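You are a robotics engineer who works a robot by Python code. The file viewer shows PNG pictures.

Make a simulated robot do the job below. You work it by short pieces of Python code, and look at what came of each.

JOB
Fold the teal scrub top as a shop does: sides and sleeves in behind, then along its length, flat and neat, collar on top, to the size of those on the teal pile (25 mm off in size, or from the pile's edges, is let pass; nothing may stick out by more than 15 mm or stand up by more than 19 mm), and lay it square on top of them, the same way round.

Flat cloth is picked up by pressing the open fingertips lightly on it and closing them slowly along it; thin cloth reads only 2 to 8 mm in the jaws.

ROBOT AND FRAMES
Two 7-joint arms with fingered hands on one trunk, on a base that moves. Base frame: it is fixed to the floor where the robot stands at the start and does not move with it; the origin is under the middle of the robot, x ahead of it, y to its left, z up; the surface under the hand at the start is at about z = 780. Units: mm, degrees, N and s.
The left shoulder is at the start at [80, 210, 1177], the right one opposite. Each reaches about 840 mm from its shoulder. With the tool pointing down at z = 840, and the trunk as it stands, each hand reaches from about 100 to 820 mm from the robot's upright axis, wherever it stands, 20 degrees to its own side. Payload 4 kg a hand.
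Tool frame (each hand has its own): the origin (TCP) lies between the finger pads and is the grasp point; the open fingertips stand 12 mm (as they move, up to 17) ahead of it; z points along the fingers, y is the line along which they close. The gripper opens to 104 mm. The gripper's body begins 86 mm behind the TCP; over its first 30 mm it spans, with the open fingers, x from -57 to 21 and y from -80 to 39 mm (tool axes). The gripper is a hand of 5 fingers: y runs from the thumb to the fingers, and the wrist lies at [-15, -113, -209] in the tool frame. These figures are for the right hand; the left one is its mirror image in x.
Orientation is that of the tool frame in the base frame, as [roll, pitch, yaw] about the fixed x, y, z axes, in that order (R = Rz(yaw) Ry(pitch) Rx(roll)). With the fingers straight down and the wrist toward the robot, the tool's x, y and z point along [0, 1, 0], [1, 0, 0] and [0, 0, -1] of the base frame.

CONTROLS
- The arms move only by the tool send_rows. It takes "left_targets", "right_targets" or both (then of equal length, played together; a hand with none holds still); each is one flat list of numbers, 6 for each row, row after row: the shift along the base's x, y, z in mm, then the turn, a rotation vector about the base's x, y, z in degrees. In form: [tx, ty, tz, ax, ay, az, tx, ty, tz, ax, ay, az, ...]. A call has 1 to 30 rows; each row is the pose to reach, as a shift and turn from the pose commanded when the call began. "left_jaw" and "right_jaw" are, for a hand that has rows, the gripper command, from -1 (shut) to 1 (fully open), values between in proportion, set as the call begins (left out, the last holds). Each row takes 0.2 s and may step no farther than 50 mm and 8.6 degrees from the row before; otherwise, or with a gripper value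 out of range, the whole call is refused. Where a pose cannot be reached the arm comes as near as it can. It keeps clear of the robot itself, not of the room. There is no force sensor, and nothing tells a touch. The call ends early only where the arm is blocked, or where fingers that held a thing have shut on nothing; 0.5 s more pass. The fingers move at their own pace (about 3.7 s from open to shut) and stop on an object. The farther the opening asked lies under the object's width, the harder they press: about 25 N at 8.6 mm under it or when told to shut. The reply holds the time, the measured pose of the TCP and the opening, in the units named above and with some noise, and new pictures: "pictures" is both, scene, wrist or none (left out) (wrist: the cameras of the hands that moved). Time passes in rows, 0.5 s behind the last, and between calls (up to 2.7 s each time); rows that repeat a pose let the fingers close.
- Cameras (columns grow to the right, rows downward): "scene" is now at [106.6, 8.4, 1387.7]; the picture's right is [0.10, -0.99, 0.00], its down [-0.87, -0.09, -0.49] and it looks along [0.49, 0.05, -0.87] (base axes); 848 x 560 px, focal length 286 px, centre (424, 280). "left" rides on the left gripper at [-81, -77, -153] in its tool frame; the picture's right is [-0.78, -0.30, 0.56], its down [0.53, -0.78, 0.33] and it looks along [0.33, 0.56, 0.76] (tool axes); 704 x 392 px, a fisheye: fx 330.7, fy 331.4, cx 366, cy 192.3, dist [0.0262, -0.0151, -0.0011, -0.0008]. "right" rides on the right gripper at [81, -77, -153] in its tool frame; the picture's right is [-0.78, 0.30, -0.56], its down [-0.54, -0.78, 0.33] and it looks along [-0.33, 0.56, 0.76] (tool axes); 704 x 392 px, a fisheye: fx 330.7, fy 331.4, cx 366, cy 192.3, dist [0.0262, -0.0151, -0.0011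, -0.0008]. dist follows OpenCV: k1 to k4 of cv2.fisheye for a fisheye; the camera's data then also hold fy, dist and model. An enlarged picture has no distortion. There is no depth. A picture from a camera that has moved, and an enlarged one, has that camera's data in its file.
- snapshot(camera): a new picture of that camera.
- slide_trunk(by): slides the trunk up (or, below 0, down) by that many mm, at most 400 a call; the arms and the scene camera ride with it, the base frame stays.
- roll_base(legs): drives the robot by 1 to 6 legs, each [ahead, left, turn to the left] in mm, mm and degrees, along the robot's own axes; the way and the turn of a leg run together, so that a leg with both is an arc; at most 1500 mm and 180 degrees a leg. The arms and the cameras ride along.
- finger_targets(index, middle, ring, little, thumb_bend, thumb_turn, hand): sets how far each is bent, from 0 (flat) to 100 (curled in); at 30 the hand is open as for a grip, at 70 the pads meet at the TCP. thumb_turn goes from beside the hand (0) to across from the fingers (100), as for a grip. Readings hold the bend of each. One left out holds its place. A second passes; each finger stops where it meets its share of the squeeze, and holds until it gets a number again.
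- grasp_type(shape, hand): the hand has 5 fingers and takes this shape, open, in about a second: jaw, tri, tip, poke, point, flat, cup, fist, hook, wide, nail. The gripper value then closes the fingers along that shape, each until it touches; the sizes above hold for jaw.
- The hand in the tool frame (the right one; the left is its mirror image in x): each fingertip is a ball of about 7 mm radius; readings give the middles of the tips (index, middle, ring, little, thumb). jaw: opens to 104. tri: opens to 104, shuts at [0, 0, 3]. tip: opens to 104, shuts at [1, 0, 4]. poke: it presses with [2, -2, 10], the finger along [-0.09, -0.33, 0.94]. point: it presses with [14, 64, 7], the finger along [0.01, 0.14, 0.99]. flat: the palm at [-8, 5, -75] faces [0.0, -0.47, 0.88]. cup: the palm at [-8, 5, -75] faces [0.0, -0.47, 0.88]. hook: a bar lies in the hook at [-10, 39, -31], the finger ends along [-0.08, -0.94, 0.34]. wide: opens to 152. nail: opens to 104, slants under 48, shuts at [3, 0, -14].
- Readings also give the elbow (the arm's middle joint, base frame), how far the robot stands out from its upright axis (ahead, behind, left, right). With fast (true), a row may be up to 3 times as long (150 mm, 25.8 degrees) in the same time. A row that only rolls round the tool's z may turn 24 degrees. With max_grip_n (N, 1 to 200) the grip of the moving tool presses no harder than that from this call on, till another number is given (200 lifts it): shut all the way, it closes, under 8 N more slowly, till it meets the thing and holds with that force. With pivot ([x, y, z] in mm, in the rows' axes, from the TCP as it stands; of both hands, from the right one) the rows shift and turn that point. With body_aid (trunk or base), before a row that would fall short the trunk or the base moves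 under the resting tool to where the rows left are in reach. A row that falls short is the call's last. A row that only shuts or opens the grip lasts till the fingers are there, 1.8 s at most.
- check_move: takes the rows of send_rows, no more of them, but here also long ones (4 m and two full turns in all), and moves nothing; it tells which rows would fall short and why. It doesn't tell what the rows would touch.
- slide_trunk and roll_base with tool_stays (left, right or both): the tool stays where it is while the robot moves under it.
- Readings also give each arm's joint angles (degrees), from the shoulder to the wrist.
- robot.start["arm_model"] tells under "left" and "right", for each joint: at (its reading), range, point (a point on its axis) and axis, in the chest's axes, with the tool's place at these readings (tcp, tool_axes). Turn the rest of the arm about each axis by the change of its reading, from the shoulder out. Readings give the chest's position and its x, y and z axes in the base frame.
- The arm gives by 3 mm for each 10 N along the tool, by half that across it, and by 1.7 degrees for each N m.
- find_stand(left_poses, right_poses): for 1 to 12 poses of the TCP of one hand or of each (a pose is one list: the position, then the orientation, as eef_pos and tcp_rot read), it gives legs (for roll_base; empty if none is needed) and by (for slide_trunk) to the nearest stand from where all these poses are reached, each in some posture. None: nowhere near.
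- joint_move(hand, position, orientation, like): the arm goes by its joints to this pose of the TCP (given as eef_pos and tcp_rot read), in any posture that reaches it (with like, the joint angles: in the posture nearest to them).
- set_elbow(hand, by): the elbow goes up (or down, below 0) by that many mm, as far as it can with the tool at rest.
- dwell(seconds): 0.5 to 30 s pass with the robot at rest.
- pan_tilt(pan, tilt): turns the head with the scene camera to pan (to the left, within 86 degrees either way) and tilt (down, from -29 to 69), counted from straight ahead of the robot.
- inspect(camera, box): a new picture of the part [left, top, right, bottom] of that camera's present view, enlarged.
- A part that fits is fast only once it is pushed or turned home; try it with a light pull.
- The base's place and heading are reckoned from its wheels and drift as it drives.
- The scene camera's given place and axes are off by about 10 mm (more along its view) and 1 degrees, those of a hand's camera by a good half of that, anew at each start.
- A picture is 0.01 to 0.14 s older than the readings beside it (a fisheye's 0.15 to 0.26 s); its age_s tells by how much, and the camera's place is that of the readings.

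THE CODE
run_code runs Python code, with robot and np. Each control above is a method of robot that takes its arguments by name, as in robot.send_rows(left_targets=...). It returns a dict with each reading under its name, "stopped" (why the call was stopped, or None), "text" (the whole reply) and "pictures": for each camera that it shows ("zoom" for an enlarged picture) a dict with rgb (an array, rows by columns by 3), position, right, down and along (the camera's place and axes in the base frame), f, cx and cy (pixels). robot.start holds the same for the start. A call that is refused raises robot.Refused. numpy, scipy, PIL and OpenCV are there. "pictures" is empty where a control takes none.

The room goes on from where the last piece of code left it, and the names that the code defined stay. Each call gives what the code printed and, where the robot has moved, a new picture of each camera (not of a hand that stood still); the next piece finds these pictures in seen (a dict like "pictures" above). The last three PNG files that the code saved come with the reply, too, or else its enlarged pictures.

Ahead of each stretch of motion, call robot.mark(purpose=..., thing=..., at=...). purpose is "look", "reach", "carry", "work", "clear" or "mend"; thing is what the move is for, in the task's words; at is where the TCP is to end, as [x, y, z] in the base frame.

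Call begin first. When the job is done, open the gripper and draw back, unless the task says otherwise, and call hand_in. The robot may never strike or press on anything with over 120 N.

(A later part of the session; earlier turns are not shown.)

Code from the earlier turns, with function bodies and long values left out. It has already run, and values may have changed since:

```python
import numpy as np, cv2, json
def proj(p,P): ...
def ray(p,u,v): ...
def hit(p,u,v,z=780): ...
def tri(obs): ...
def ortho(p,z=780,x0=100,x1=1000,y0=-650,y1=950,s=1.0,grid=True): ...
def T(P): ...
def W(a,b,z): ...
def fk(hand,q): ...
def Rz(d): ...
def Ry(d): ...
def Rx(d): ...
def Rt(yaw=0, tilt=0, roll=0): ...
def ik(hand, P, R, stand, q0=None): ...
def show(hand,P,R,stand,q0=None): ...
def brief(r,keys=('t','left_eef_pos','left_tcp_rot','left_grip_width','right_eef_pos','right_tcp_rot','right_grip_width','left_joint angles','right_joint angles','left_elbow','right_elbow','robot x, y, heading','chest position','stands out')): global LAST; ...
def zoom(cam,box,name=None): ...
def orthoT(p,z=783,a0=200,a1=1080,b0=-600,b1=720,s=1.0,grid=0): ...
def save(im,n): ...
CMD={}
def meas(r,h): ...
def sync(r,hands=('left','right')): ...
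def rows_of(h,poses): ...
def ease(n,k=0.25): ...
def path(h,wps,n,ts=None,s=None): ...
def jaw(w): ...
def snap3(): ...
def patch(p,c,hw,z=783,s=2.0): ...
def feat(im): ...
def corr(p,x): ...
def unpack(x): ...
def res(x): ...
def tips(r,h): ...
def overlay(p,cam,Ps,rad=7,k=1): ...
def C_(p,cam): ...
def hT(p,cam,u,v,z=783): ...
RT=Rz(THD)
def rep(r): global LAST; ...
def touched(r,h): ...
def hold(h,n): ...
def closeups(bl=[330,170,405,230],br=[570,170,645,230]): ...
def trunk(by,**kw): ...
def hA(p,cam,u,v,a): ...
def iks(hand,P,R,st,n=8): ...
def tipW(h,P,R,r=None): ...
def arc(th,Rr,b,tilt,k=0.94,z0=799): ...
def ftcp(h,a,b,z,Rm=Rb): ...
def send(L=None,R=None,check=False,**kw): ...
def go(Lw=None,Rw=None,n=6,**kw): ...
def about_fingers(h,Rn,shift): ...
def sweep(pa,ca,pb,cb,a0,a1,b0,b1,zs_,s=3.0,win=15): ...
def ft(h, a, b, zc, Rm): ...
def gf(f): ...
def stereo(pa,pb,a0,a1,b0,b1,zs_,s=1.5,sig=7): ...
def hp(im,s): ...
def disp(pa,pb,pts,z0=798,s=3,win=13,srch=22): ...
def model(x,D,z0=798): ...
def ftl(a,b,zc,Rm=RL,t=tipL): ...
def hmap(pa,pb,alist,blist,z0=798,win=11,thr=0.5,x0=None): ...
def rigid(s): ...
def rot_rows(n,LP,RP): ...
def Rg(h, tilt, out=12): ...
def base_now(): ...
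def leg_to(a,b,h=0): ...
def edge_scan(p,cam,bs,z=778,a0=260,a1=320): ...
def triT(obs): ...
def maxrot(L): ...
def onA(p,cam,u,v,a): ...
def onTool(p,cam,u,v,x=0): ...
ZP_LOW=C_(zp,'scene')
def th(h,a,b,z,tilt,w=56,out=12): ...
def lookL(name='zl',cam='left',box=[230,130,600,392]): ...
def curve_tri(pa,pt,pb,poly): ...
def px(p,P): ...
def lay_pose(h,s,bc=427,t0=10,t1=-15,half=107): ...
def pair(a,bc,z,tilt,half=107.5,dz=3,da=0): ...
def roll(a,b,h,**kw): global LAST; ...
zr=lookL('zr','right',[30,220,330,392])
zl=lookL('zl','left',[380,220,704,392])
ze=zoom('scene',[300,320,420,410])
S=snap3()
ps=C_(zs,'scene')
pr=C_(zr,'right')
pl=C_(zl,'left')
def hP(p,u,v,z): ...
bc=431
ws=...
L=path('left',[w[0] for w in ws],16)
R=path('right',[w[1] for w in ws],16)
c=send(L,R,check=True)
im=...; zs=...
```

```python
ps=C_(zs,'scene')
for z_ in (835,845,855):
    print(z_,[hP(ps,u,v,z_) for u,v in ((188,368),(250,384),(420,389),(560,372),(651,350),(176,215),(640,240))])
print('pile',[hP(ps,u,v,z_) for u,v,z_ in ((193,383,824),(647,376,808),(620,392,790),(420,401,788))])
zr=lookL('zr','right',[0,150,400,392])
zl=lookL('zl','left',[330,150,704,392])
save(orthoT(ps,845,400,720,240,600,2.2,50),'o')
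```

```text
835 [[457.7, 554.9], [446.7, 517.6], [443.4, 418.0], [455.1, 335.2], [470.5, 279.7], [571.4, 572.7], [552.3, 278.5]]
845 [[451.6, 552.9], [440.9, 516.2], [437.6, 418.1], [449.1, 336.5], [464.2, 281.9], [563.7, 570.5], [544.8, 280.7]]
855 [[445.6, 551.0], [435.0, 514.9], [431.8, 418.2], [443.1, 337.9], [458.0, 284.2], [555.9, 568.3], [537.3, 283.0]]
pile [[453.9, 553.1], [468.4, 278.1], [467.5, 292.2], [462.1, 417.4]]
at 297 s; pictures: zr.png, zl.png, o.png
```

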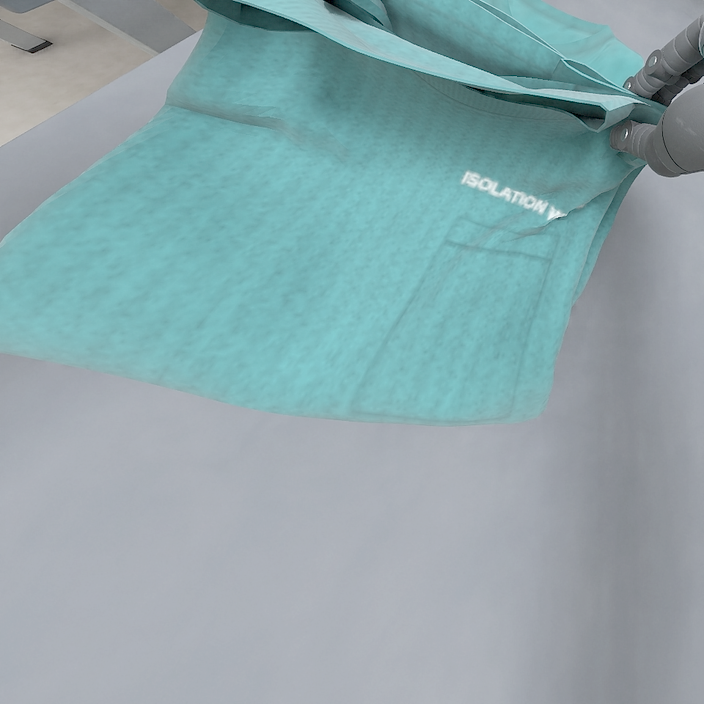

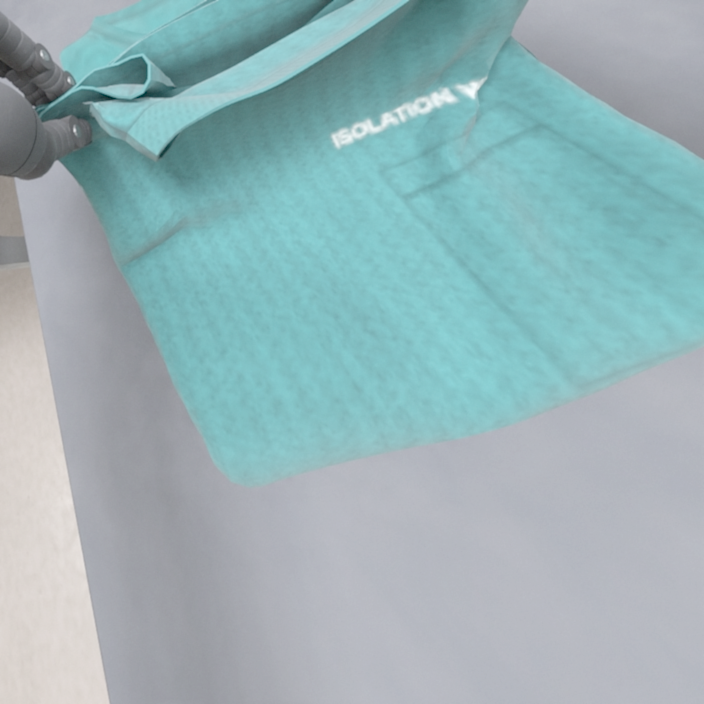

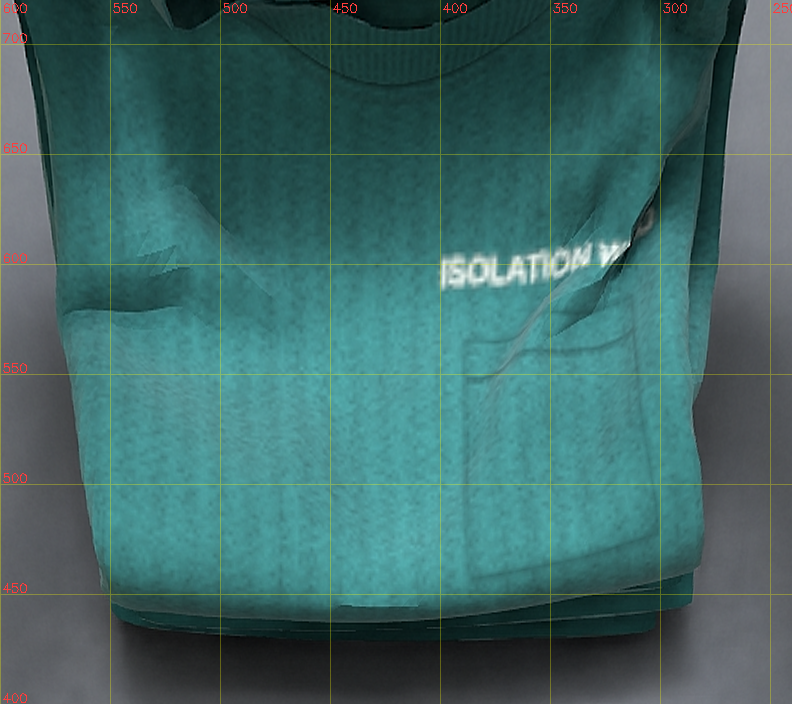

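```python
pr=C_(zr,'right'); pl=C_(zl,'left')
print(triT([(ps,192,372),(pl,238,484)]),triT([(ps,648,352),(pr,543,415)]))
print('pocket corners',triT([(ps,475,360),(pr,352,410)]),triT([(ps,475,360),(pl,570,388)]),triT([(ps,467,213),(pr,459,217)]),triT([(ps,467,213),(pl,381,171)]))
for a0 in (90,105):
    iks('left',*pair(757,bc,850,-18,110.3,dz=0,da=4)[0],(a0,412,0.5,1278),n=1); iks('right',*pair(757,bc,850,-18,110.3,dz=0,da=4)[1],(a0,412,0.5,1278),n=1)
cL,cR=CMD['left'],CMD['right']
r=roll(100,412,0.5,tool_stays='both')
zs=zoom('scene',[325,230,510,380]); im=zs['rgb'].astype(float); save(np.clip(255*(im/255)**0.7,0,255).astype(np.uint8),'zs')
ze=zoom('scene',[290,370,410,440]); edge_scan(ze,'scene',[480,550,620],a0=255,a1=330)
```

```text
(array([438. , 546.5, 863.2]), array([0.5, 0.5])) (array([457.1, 283.7, 855. ]), array([2.3, 2.3]))
pocket corners (array([443.9, 387.2, 866.9]), array([0., 0.])) (array([444.9, 388.2, 864.3]), array([1.2, 1.2])) (array([540.5, 390. , 877.5]), array([0.2, 0.2])) (array([542.2, 389.5, 875.4]), array([0.2, 0.2]))
left [759.  541.3 850. ] (90, 412, 0.5, 1278) 3 [(np.float64(18.0), [6, 65, -60, 20, 62, -55, 13], [429.0, 670.0, 1141.0]), (np.float64(18.0), [-1, 60, -10, 20, 18, -60, 6], [416.0, 623.0, 1112.0])]
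right [755.  320.7 850. ] (90, 412, 0.5, 1278) 3 [(np.float64(21.0), [5, 63, -58, 23, 56, -55, 20], [430.0, 167.0, 1133.0]), (np.float64(21.0), [-1, 59, -24, 23, 28, -60, 14], [417.0, 200.0, 1109.0])]
left [759.  541.3 850. ] (105, 412, 0.5, 1278) 3 [(np.float64(27.0), [11, 62, -63, 29, 59, -56, 19], [432.0, 691.0, 1130.0]), (np.float64(27.0), [0, 55, -11, 29, 18, -64, 8], [414.0, 628.0, 1090.0])]
right [755.  320.7 850. ] (105, 412, 0.5, 1278) 3 [(np.float64(30.0), [9, 60, -61, 32, 54, -57, 24], [435.0, 148.0, 1122.0]), (np.float64(30.0), [1, 54, -26, 32, 27, -63, 17], [418.0, 190.0, 1090.0])]
[143.8, -21.9, 0.0]
t 300.6 stopped: None chest z 1278.1 base [ 96.5 407.3] 0.7
  left [619.8 536.9 978.9] dev [-1.7 -4.4  0.4] [ 0.2 -0.   0.2] w 0.0 q [7, 20, -14, 105, 9, -83, 14] el [260. 633. 990.] bend [68.0, 70.0, 72.0, 72.0, 68.0, 100.0]
  right [617.7 316.2 978. ] dev [-0.8 -4.5  0.5] [ 0.3 -0.1 -0.1] w 0.0 q [16, 22, -32, 105, 9, -82, 25] el [270. 161. 994.] bend [69.0, 70.0, 71.0, 72.0, 69.0, 100.0]
480 dark step at a=287.4 (-10.6) light step at a=284.4 (1.5)
550 dark step at a=287.4 (-8.4) light step at a=268.1 (2.6)
620 dark step at a=287.9 (-3.7) light step at a=284.6 (27.2)
at 301 s; pictures: scene, zs.png
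```

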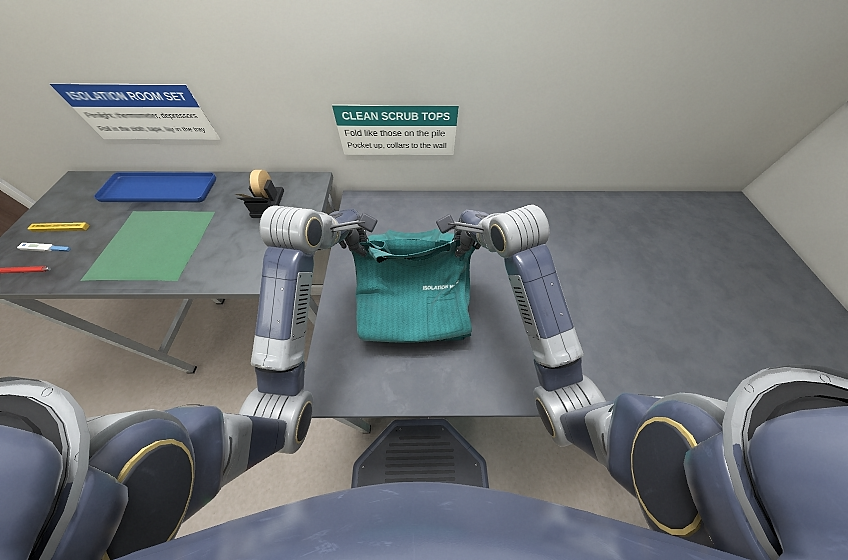

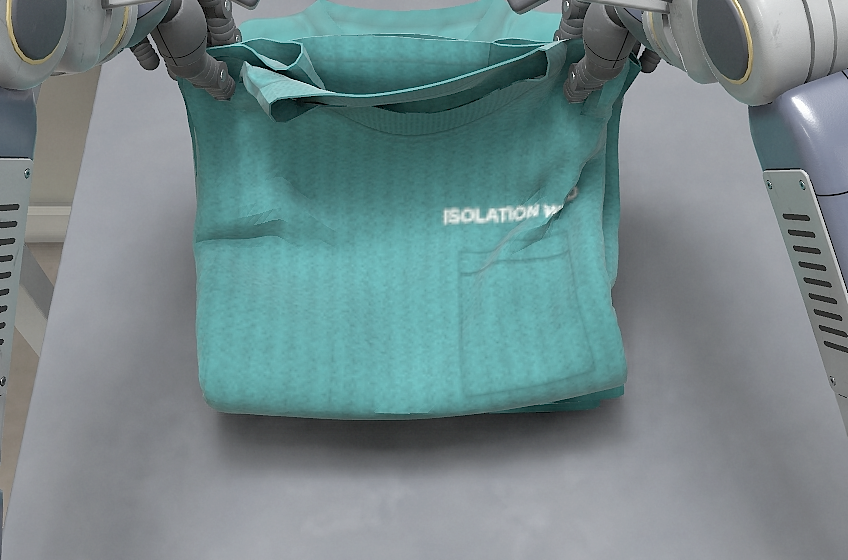

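```python
zf=zoom('scene',[345,205,485,298],'zf')
zr=lookL('zr','right',[130,50,430,260])
zl=lookL('zl','left',[330,40,640,260])
```

```text
at 302 s; pictures: zf.png, zr.png, zl.png
```

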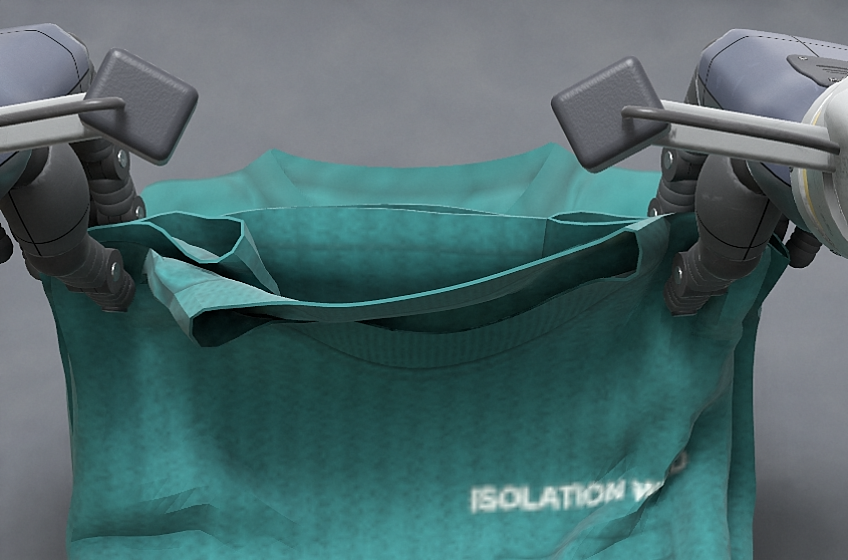

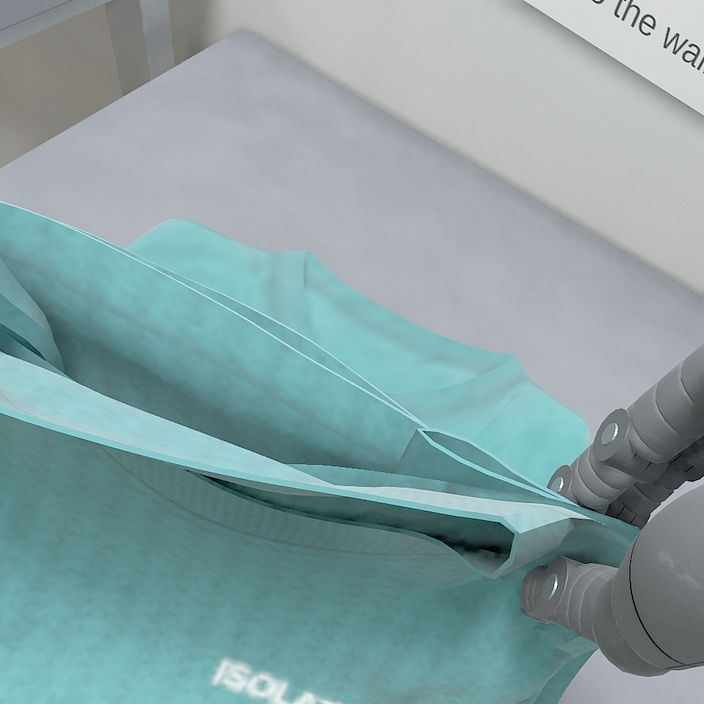

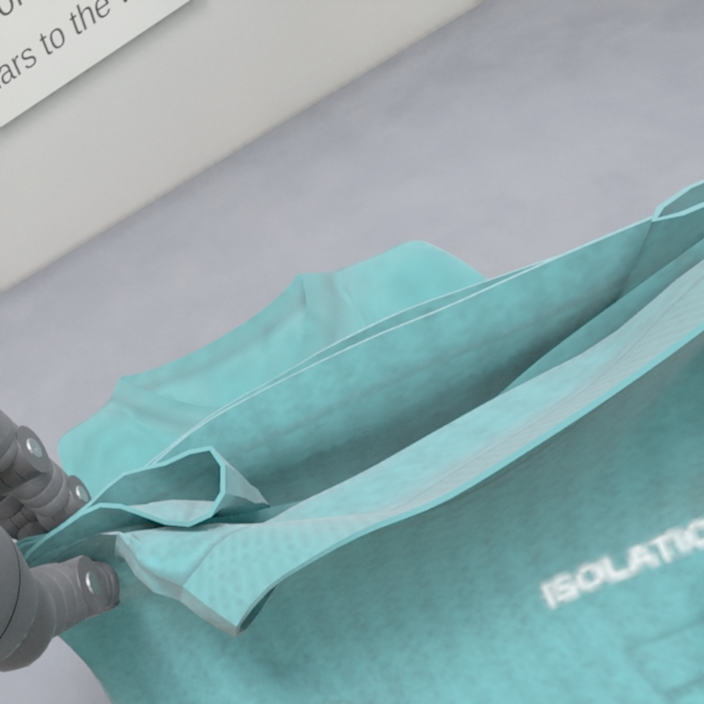

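```python
pf=C_(zf,'scene'); pr=C_(zr,'right'); pl=C_(zl,'left')
print('pile tipL',triT([(pf,273,149),(pr,306,251),(pl,122,377)]),triT([(pf,273,149),(ZP_LOW,437,73)]))
print('pile tipR',triT([(pf,553,143),(pr,513,354),(pl,301,275)]),triT([(pf,553,143),(ZP_LOW,684,71)]))
print('pile shL',triT([(pf,146,187),(pr,170,220),(pl,60,442)]))
print('pile shR',triT([(pr,585,422),(pl,418,241)]))
print('my tipL',triT([(pf,194,338),(pl,238,632)]),'my tipR',triT([(pf,637,272),(pr,513,548)]),'neckL',triT([(pf,155,283),(pl,145,583)]))
ps=C_(zs,'scene')
for z_ in (845,855): print(z_,[hP(ps,u,v,z_) for u,v in ((203,395),(250,413),(420,413),(560,399),(626,380))])
print('pile near right',hP(ps,622,394,808),hP(ps,596,407,790))
```

```text
pile tipL (array([806. , 499. , 828.8]), array([0.7, 0.4, 0.4])) (array([814.5, 501.5, 819.3]), array([0.9, 0.9]))
pile tipR (array([811.8, 355.6, 827.4]), array([0.6, 0.5, 0.9])) (array([820.5, 354.5, 818.6]), array([0.1, 0.1]))
pile shL (array([768.3, 558. , 842. ]), array([1.4, 1.2, 0.8]))
pile shR (array([778.3, 296. , 839.1]), array([0.5, 0.5]))
my tipL (array([571.4, 500.6, 987.1]), array([0.1, 0.1])) my tipR (array([604.3, 336. , 984.2]), array([1.4, 1.4])) neckL (array([590.1, 515.8, 995.3]), array([0.5, 0.5]))
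845 [[454.7, 553.9], [442.5, 522.8], [442.1, 415.1], [451.1, 325.5], [463.8, 281.9]]
855 [[450.8, 551.6], [438.8, 521.0], [438.4, 414.9], [447.2, 326.7], [459.8, 283.8]]
pile near right [468.7, 278.6] [466.3, 294.2]
at 302 s; pictures: none, as the robot has not moved
```

```python
bc=429
ws=[pair(682,bc-1,920,-6,110.3,dz=0,da=4),pair(728,bc,882,-14,110.3,dz=0,da=4),pair(749,bc,868,-18,110.3,dz=0,da=4)]
L=path('left',[w[0] for w in ws],13); R=path('right',[w[1] for w in ws],13); print(maxrot(L))
c=send(L,R,check=True)
if 'every row' in c['text']:
    robot.mark(purpose='carry',thing='folded teal scrub top: lay it on the teal pile',at=W(751,539,868).round(0).tolist())
    r=send(L,R)
    zs=zoom('scene',[320,200,520,365]); im=zs['rgb'].astype(float); save(np.clip(255*(im/255)**0.8,0,255).astype(np.uint8),'zs')
    save(orthoT(C_(zs,'scene'),855,410,850,240,620,2,50),'o')
```

```text
2.2
every row is in reach
t 305.3 stopped: None chest z 1278.1 base [ 96.3 407.4] 0.7
  left [751.3 539.1 867.6] dev [ 0.3 -0.2 -0.4] [-0.   0.1  0. ] w 0.0 q [1, 53, -11, 36, 17, -68, 9] el [ 404.  627. 1083.] bend [67.0, 70.0, 72.0, 72.0, 68.0, 100.0]
  right [747.4 319.2 868.2] dev [0.4 0.5 0.2] [0.2 0.3 0. ] w 0.0 q [2, 54, -26, 38, 26, -68, 18] el [ 410.  182. 1085.] bend [69.0, 70.0, 71.0, 72.0, 69.0, 100.0]
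at 305 s; pictures: scene, right, left, zs.png, o.png
```

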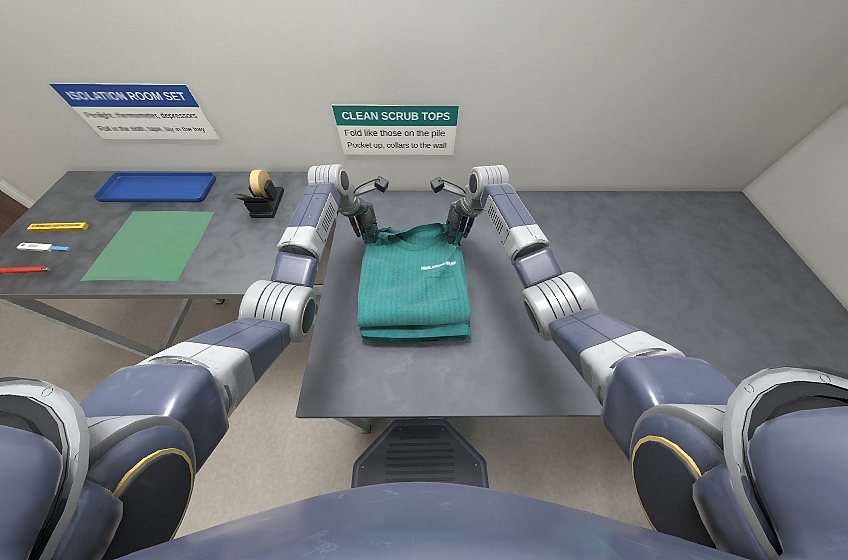

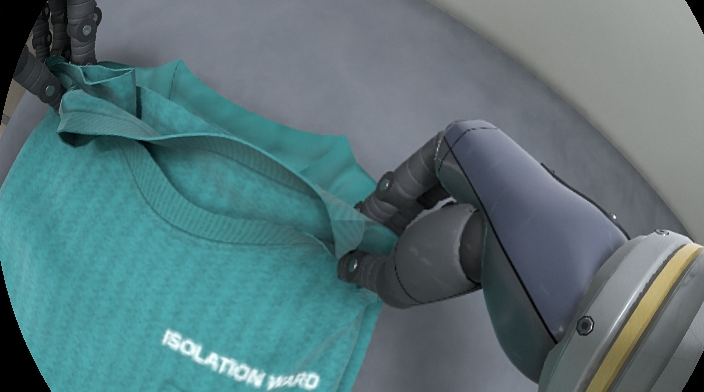

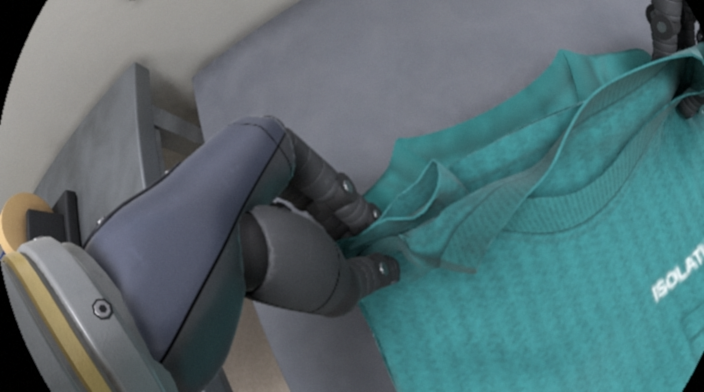

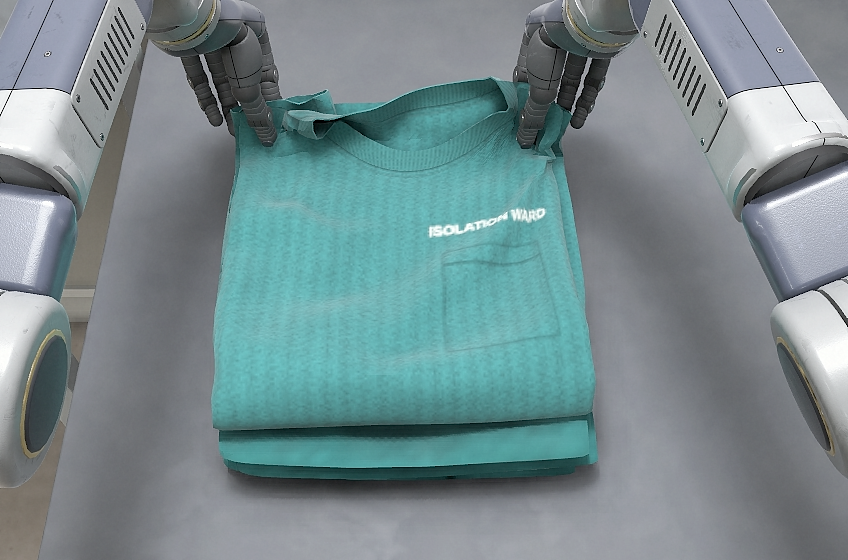

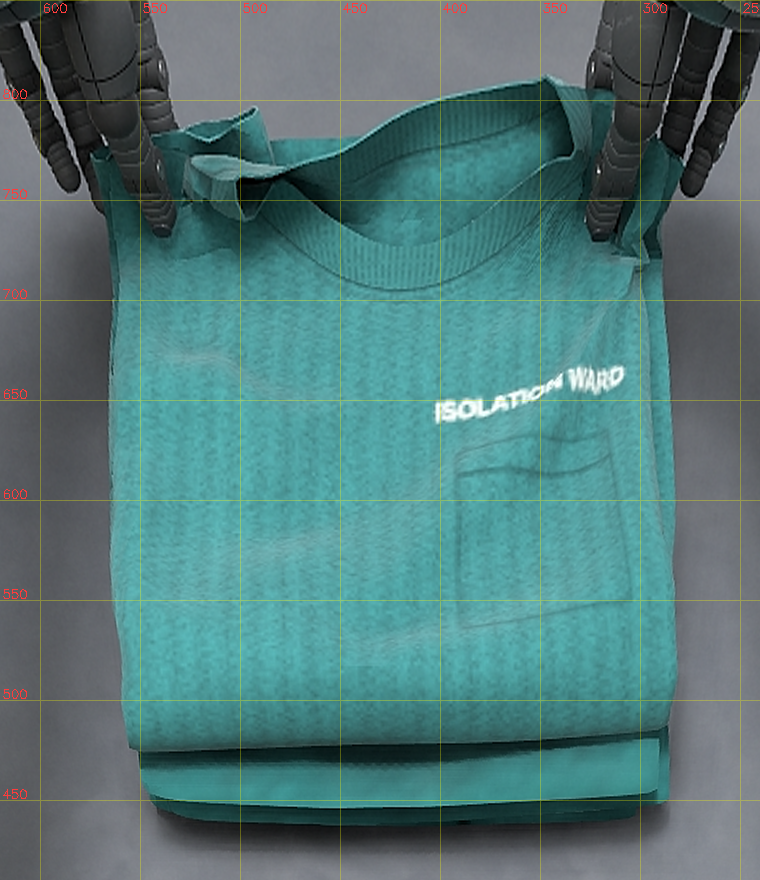

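```python
zn=zoom('scene',[345,290,485,350]); im=zn['rgb'].astype(float); save(np.clip(255*(im/255)**0.7,0,255).astype(np.uint8),'zn')
zr=lookL('zr','right',[0,200,420,392])
zl=lookL('zl','left',[330,200,704,392])
hmap(C_(zs,'scene'),C_(zr,'right'),range(720,470,-20),range(550,280,-20),z0=862)
```

```text
offset [ 2.7 -0.1 -0.2] 159 cams [ 202.  405. 1495.] [ 721.  364. 1053.]
       550  530  510  490  470  450  430  410  390  370  350  330  310  290
 720     .    .  875    .    .    .    .    .    .  860    .    .    .    .
 700     .    .    .  858  857  858  857  856  856  856  857  862  866  859
 680     .  859  859  860  858  858  857  857  856  857  860  871  866  853
 660     .  874  873  861  860  858  858  858  858  861    .    .  862  854
 640     .    .    .  870  865  861  858  858  858  861    .    .  862  854
 620     .    .  866  868  864  860  858  858  870  871    .  860  875  854
 600     .    .  865  866  864  859  859    .  870  871    .    .  868  849
 580     .    .    .  865  861  860    .    .  872  866  863  868  876  855
 560   864    .    .    .    .    .  878  876  869  867    .    .  869    .
 540     .    .    .    .    .    .  877  874  870    .    .    .    .    .
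 520     .    .    .    .    .    .    .    .    .    .    .    .    .    .
 500     .    .    .    .    .    .    .    .    .    .    .    .    .    .
 480     .    .    .    .    .    .    .    .    .    .    .    .    .    .
at 309 s; pictures: zn.png, zr.png, zl.png
```

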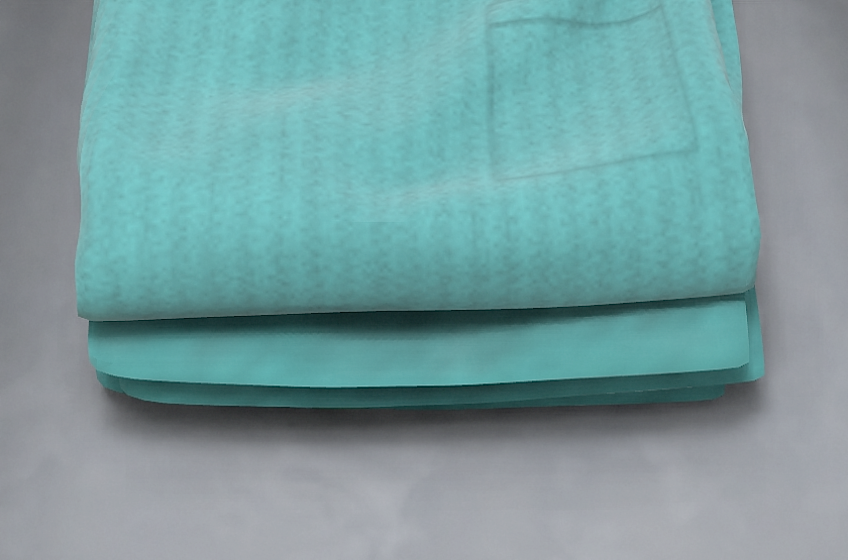

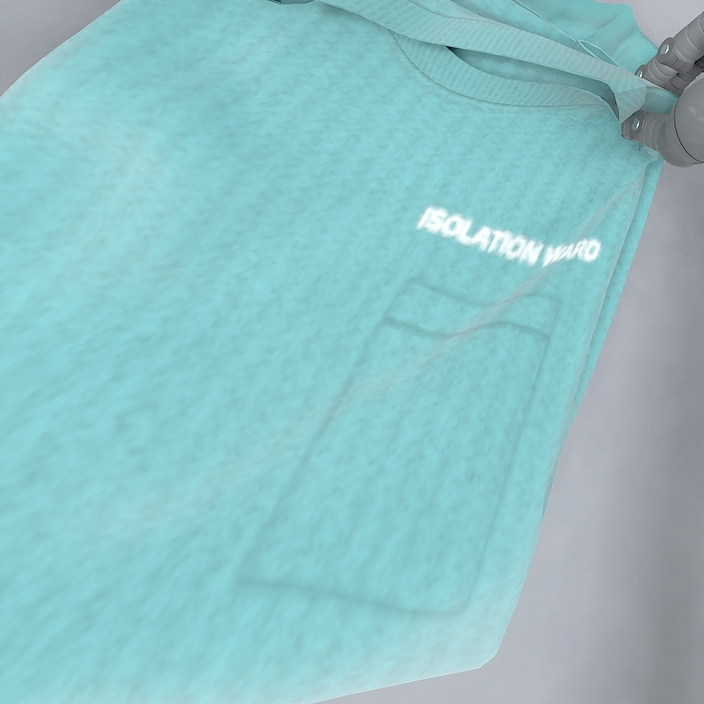

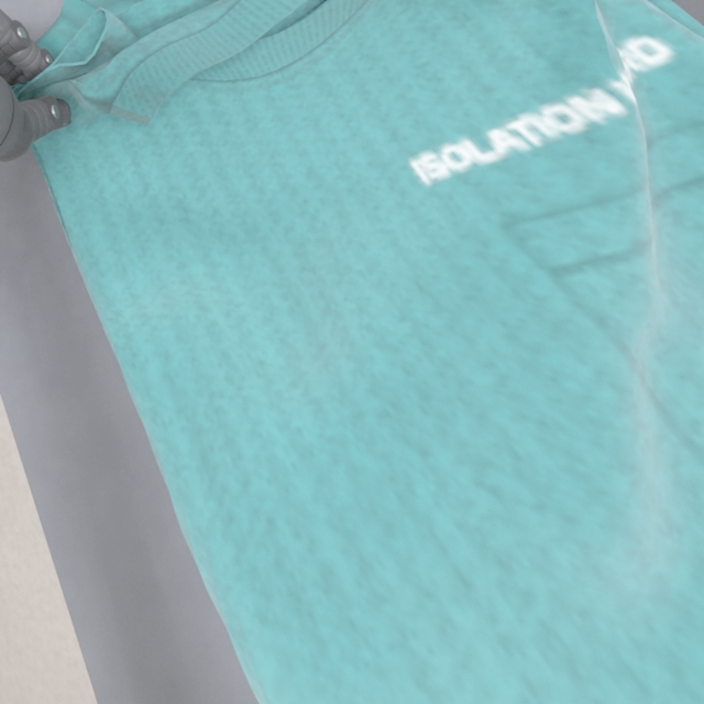

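```python
pn=C_(zn,'scene')
for z_ in (840,847,855): print(z_,[hP(pn,u,v,z_) for u,v in ((80,317),(250,317),(420,311),(600,302),(750,291))])
print('pile',[hP(pn,u,v,824) for u,v in ((92,366),(250,381),(420,383),(600,377),(748,366))])
pr=C_(zr,'right')
print('fold right corner',triT([(pn,755,280),(pr,492,662)]))
print('pocket',triT([(pn,492,180),(pr,240,581)]),triT([(pn,696,150),(pr,466,609)]))
zf=zoom('scene',[355,210,475,290],'zf')
zr2=lookL('zr','right',[130,50,430,320])
zl2=lookL('zl','left',[320,100,560,340])
```

```text
840 [[482.3, 558.0], [482.1, 489.3], [484.4, 420.5], [488.1, 347.1], [492.8, 285.4]]
847 [[479.3, 556.4], [479.1, 488.4], [481.4, 420.3], [485.1, 347.7], [489.7, 286.6]]
855 [[475.9, 554.5], [475.7, 487.4], [478.0, 420.1], [481.6, 348.4], [486.1, 288.1]]
pile [[467.7, 554.4], [461.0, 489.6], [459.8, 420.5], [462.1, 347.2], [466.6, 286.3]]
fold right corner (array([491. , 282.2, 857. ]), array([3.8, 3.8]))
pocket (array([525.3, 390. , 875.9]), array([1.3, 1.3])) (array([535. , 308.6, 883.5]), array([0.7, 0.7]))
at 312 s; pictures: zf.png, zr.png, zl.png
```

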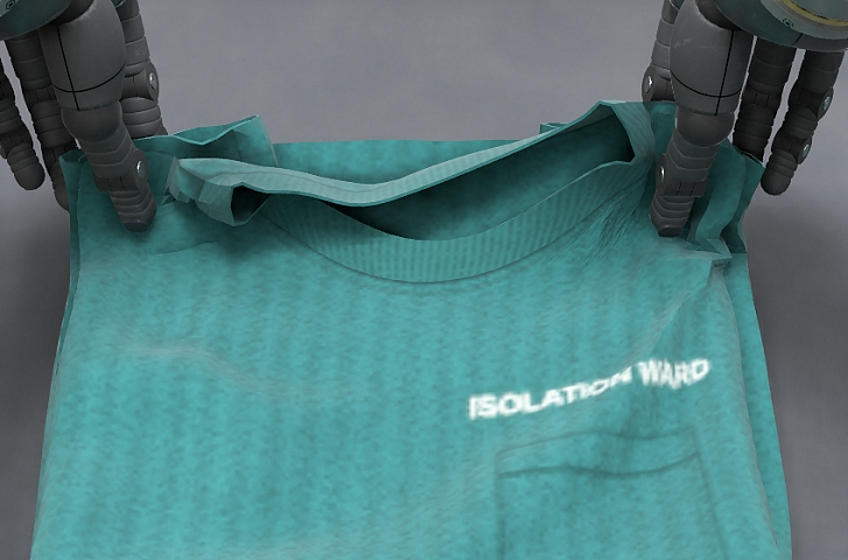

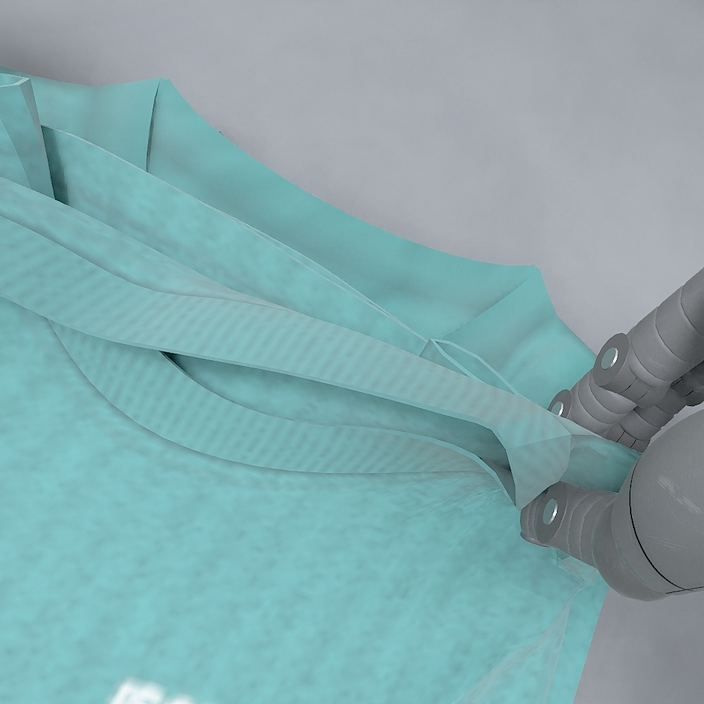

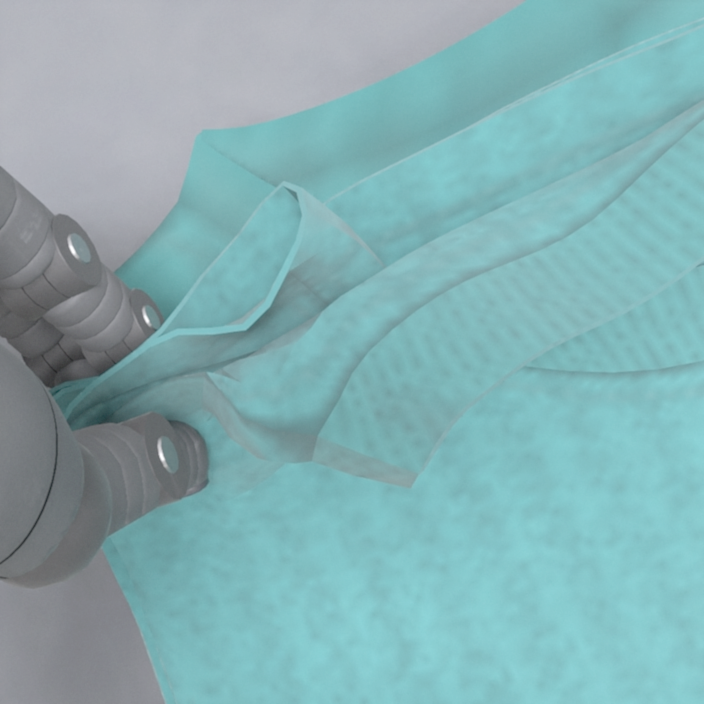

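```python
robot.mark(purpose='mend',thing='folded teal scrub top: lift it to lay it again nearer the pile edge',at=W(440,539,1150).round(0).tolist())
ws=[pair(715,bc,895,-12,110.3,dz=0,da=3),pair(640,bc,972,0,110.3,dz=1,da=3),pair(565,bc,1045,8,110.3,dz=2,da=3)]
L=path('left',[w[0] for w in ws],12); R=path('right',[w[1] for w in ws],12); print(maxrot(L))
c=send(L,R,check=True)
if 'every row' in c['text']:
    r=send(L,R)
    r=roll(-50,420,0.7,tool_stays='both')
    zs=zoom('scene',[345,185,505,328]); im=zs['rgb'].astype(float); save(np.clip(255*(im/255)**0.7,0,255).astype(np.uint8),'zs')
```

```text
3.2
every row is in reach
t 314.5 stopped: None chest z 1278.5 base [ 96.3 407.4] 0.7
  left [ 567.   539.4 1045.8] dev [ 0.5  0.1 -0.2] [-0.   0.1  0.1] w 0.0 q [6, 18, -13, 122, 8, -94, 15] el [250. 631. 988.] bend [67.0, 70.0, 72.0, 72.0, 68.0, 100.0]
  right [ 564.1  318.3 1043.6] dev [ 0.6 -0.4 -0.4] [0.1 0.2 0.1] w 0.0 q [16, 21, -33, 122, 6, -93, 27] el [262. 164. 992.] bend [68.0, 69.0, 71.0, 72.0, 69.0, 100.0]
[-146.1, 14.4, -0.0]
t 318.1 stopped: None chest z 1278.3 base [-49.7 419.5] 0.4
  left [ 568.3  537.8 1045.5] dev [ 1.8 -1.5 -0.5] [-0.   0.1 -0. ] w 0.0 q [3, 39, -12, 89, 11, -81, 15] el [ 203.  644. 1033.] bend [67.0, 70.0, 72.0, 72.0, 68.0, 100.0]
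  right [ 564.9  317.8 1043.5] dev [ 1.4 -0.9 -0.5] [0.1 0.3 0.1] w 0.0 q [13, 41, -28, 90, 15, -80, 25] el [ 210.  160. 1040.] bend [68.0, 69.0, 71.0, 72.0, 69.0, 100.0]
at 318 s; pictures: scene, right, left, zs.png
```

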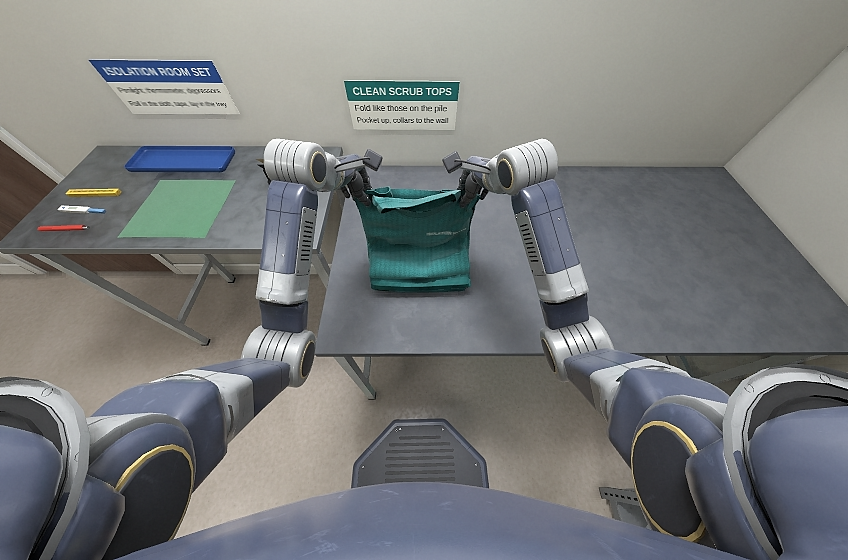

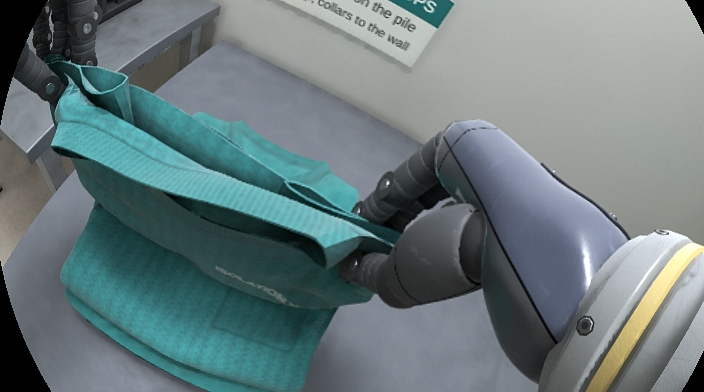

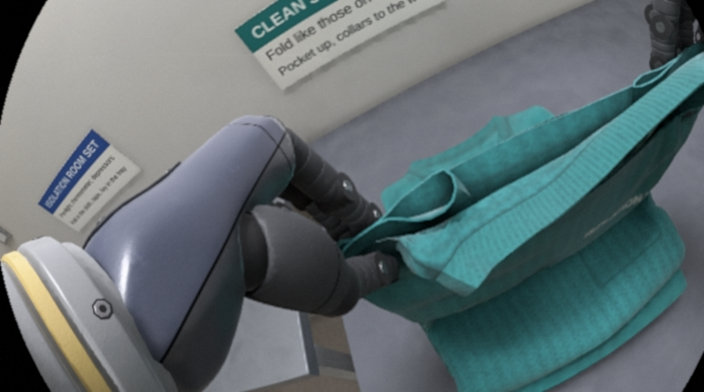

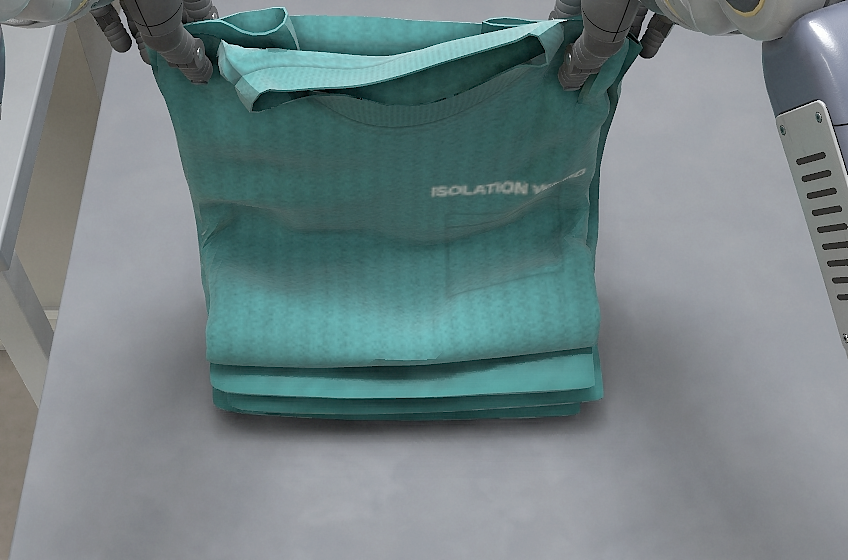

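```python
ws=[pair(505,bc,1105,13,110.3,dz=2,da=4),pair(462,bc,1143,17,110.3,dz=2,da=6),pair(441,bc,1146,18,110.3,dz=2,da=8)]
L=path('left',[w[0] for w in ws],11); R=path('right',[w[1] for w in ws],11); print(maxrot(L))
c=send(L,R,check=True)
if 'every row' in c['text']:
    r=send(L,R)
    zs=zoom('scene',[345,190,505,328]); im=zs['rgb'].astype(float); save(np.clip(255*(im/255)**0.6,0,255).astype(np.uint8),'zs')
    zr=lookL('zr','right',[30,170,360,392])
    zl=lookL('zl','left',[350,170,704,392])
```

```text
1.3
every row is in reach
t 321.3 stopped: None chest z 1278.3 base [-49.6 419.6] 0.4
  left [ 444.6  538.7 1146.9] dev [-0.4 -0.6 -0.1] [-0.1  0.2  0.1] w 0.0 q [3, 35, -12, 124, 8, -102, 19] el [ 184.  643. 1021.] bend [67.0, 70.0, 72.0, 72.0, 69.0, 100.0]
  right [ 436.7  319.1 1144.3] dev [-0.3  0.4 -0.7] [-0.  -0.  -0.1] w 0.0 q [14, 37, -29, 126, 10, -101, 30] el [ 192.  162. 1027.] bend [68.0, 69.0, 71.0, 72.0, 69.0, 100.0]
at 322 s; pictures: scene, right, left, zs.png, zr.png, zl.png
```

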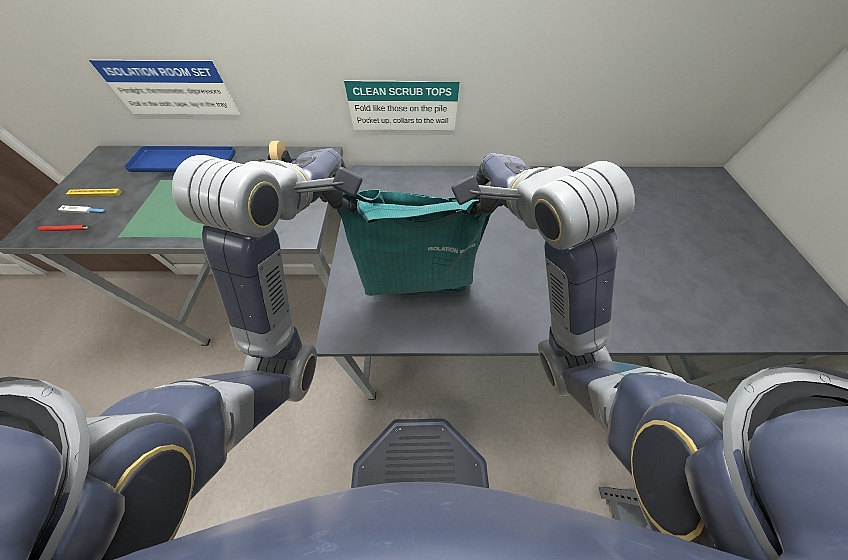

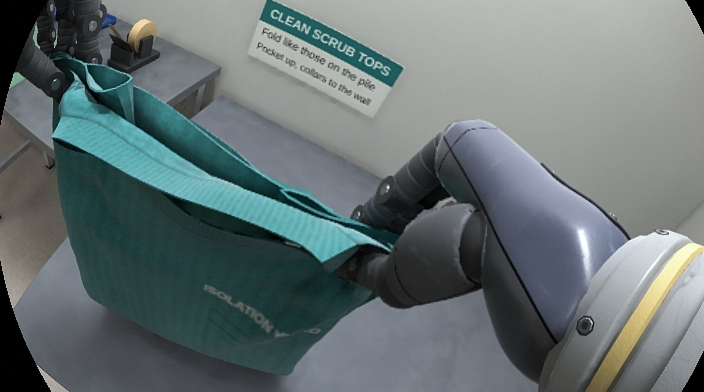

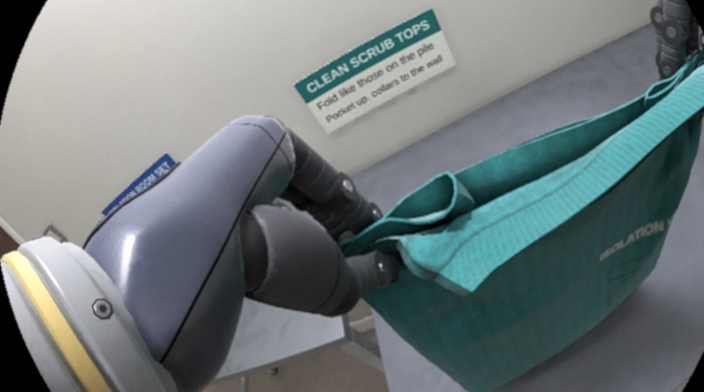

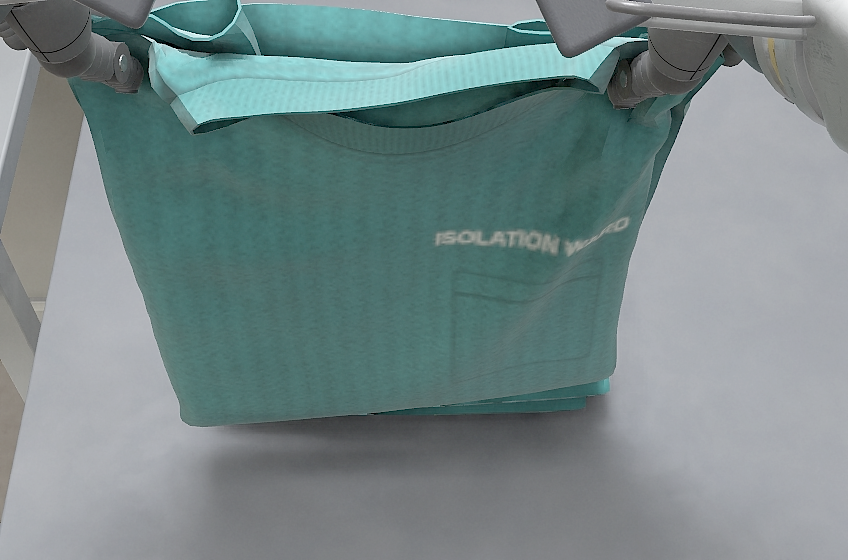

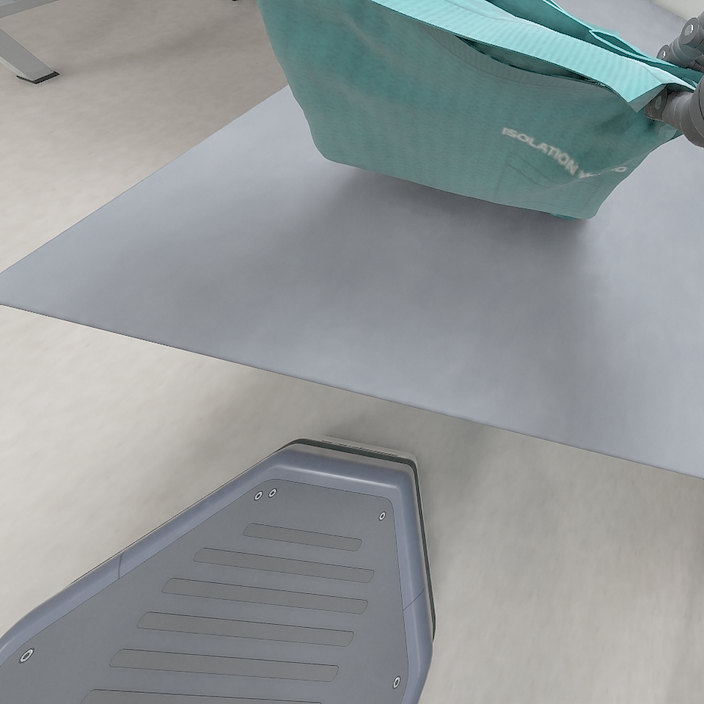

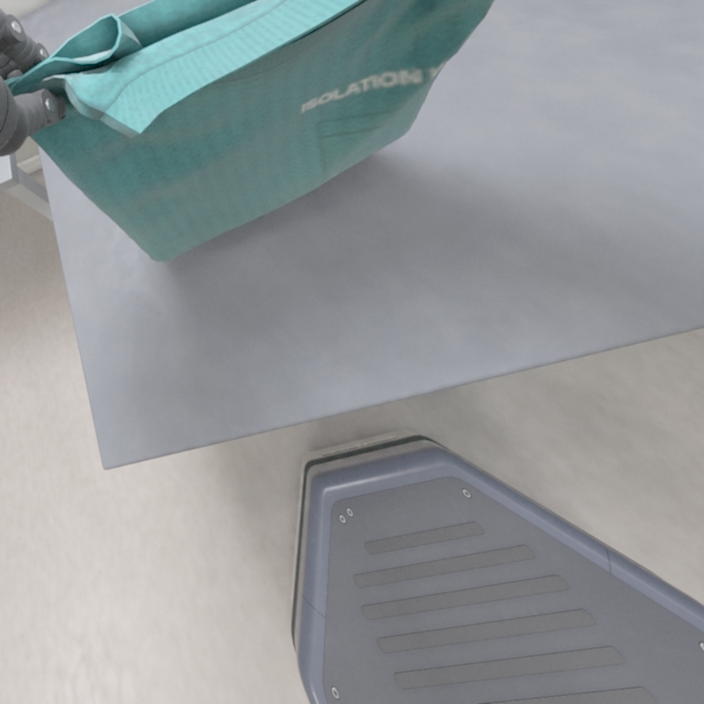

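```python
ps=C_(zs,'scene'); pr=C_(zr,'right'); pl=C_(zl,'left')
print('hang L',triT([(ps,185,423),(pr,326,158)]),triT([(ps,185,423),(pl,158,260)]))
print('hang R',triT([(ps,613,374),(pr,593,216)]),triT([(ps,613,374),(pl,410,130)]))
print('pile 2nd R',hP(ps,609,391,808),hP(ps,585,408,790))
zs2=zoom('scene',[345,190,505,328]); im=zs2['rgb'].astype(float); save(np.clip(255*(im/255)**0.6,0,255).astype(np.uint8),'zs')
```

```text
hang L (array([421.2, 556.6, 847.9]), array([0.8, 0.8])) (array([407.2, 548.9, 874.8]), array([2.5, 2.5]))
hang R (array([458. , 279.1, 848.1]), array([0.9, 0.9])) (array([430.8, 289.4, 891.2]), array([0.3, 0.3]))
pile 2nd R [469.0, 275.7] [465.9, 290.3]
at 322 s; pictures: zs.png
```

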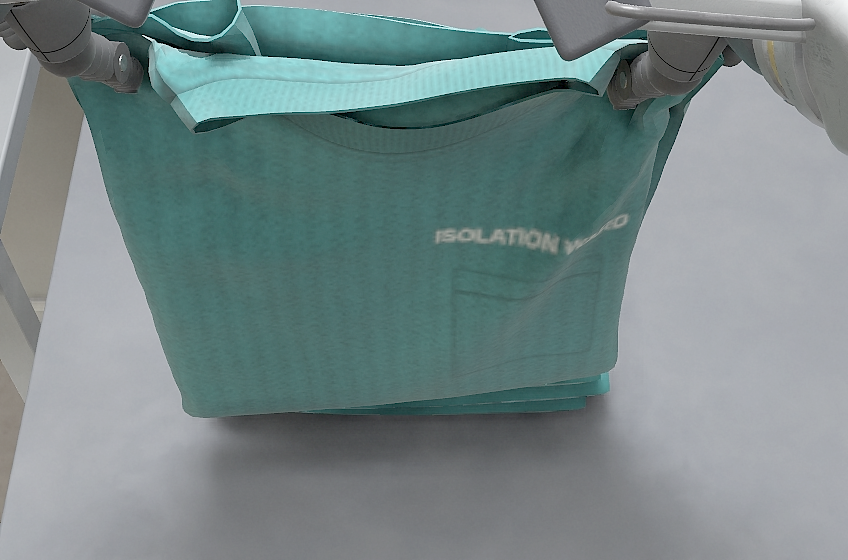

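```python
bc=427
ws=[pair(434,bc,1122,18,110.3,dz=1,da=14),pair(452,bc,1109,16,110.3,dz=1,da=14),pair(490,bc,1098,12,110.3,dz=1,da=10),pair(555,bc,1042,5,110.3,dz=1,da=6),pair(630,bc,972,-4,110.3,dz=0,da=4)]
L=path('left',[w[0] for w in ws],18); R=path('right',[w[1] for w in ws],18); print(maxrot(L))
c=send(L,R,check=True)
if 'every row' in c['text']:
    robot.mark(purpose='mend',thing='folded teal scrub top: lay it again on the teal pile',at=W(751,537,868).round(0).tolist())
    r=send(L,R)
    zs=zoom('scene',[345,195,505,328]); im=zs['rgb'].astype(float); save(np.clip(255*(im/255)**0.7,0,255).astype(np.uint8),'zs')
    zr=lookL('zr','right',[0,150,400,392])
```

```text
2.0
every row is in reach
t 326.4 stopped: None chest z 1278.6 base [-49.6 419.6] 0.4
  left [631.9 537.2 972.1] dev [-0.1 -0.1  0.1] [-0.2 -0.2  0.2] w 0.0 q [0, 51, -10, 57, 14, -72, 12] el [ 250.  636. 1074.] bend [67.0, 70.0, 72.0, 72.0, 68.0, 100.0]
  right [627.9 316.5 972.3] dev [-0.1 -0.2  0.3] [0.1 0.  0.1] w 0.0 q [7, 52, -25, 59, 21, -72, 20] el [ 255.  175. 1079.] bend [67.0, 70.0, 71.0, 72.0, 69.0, 100.0]
at 327 s; pictures: scene, right, left, zs.png, zr.png
```

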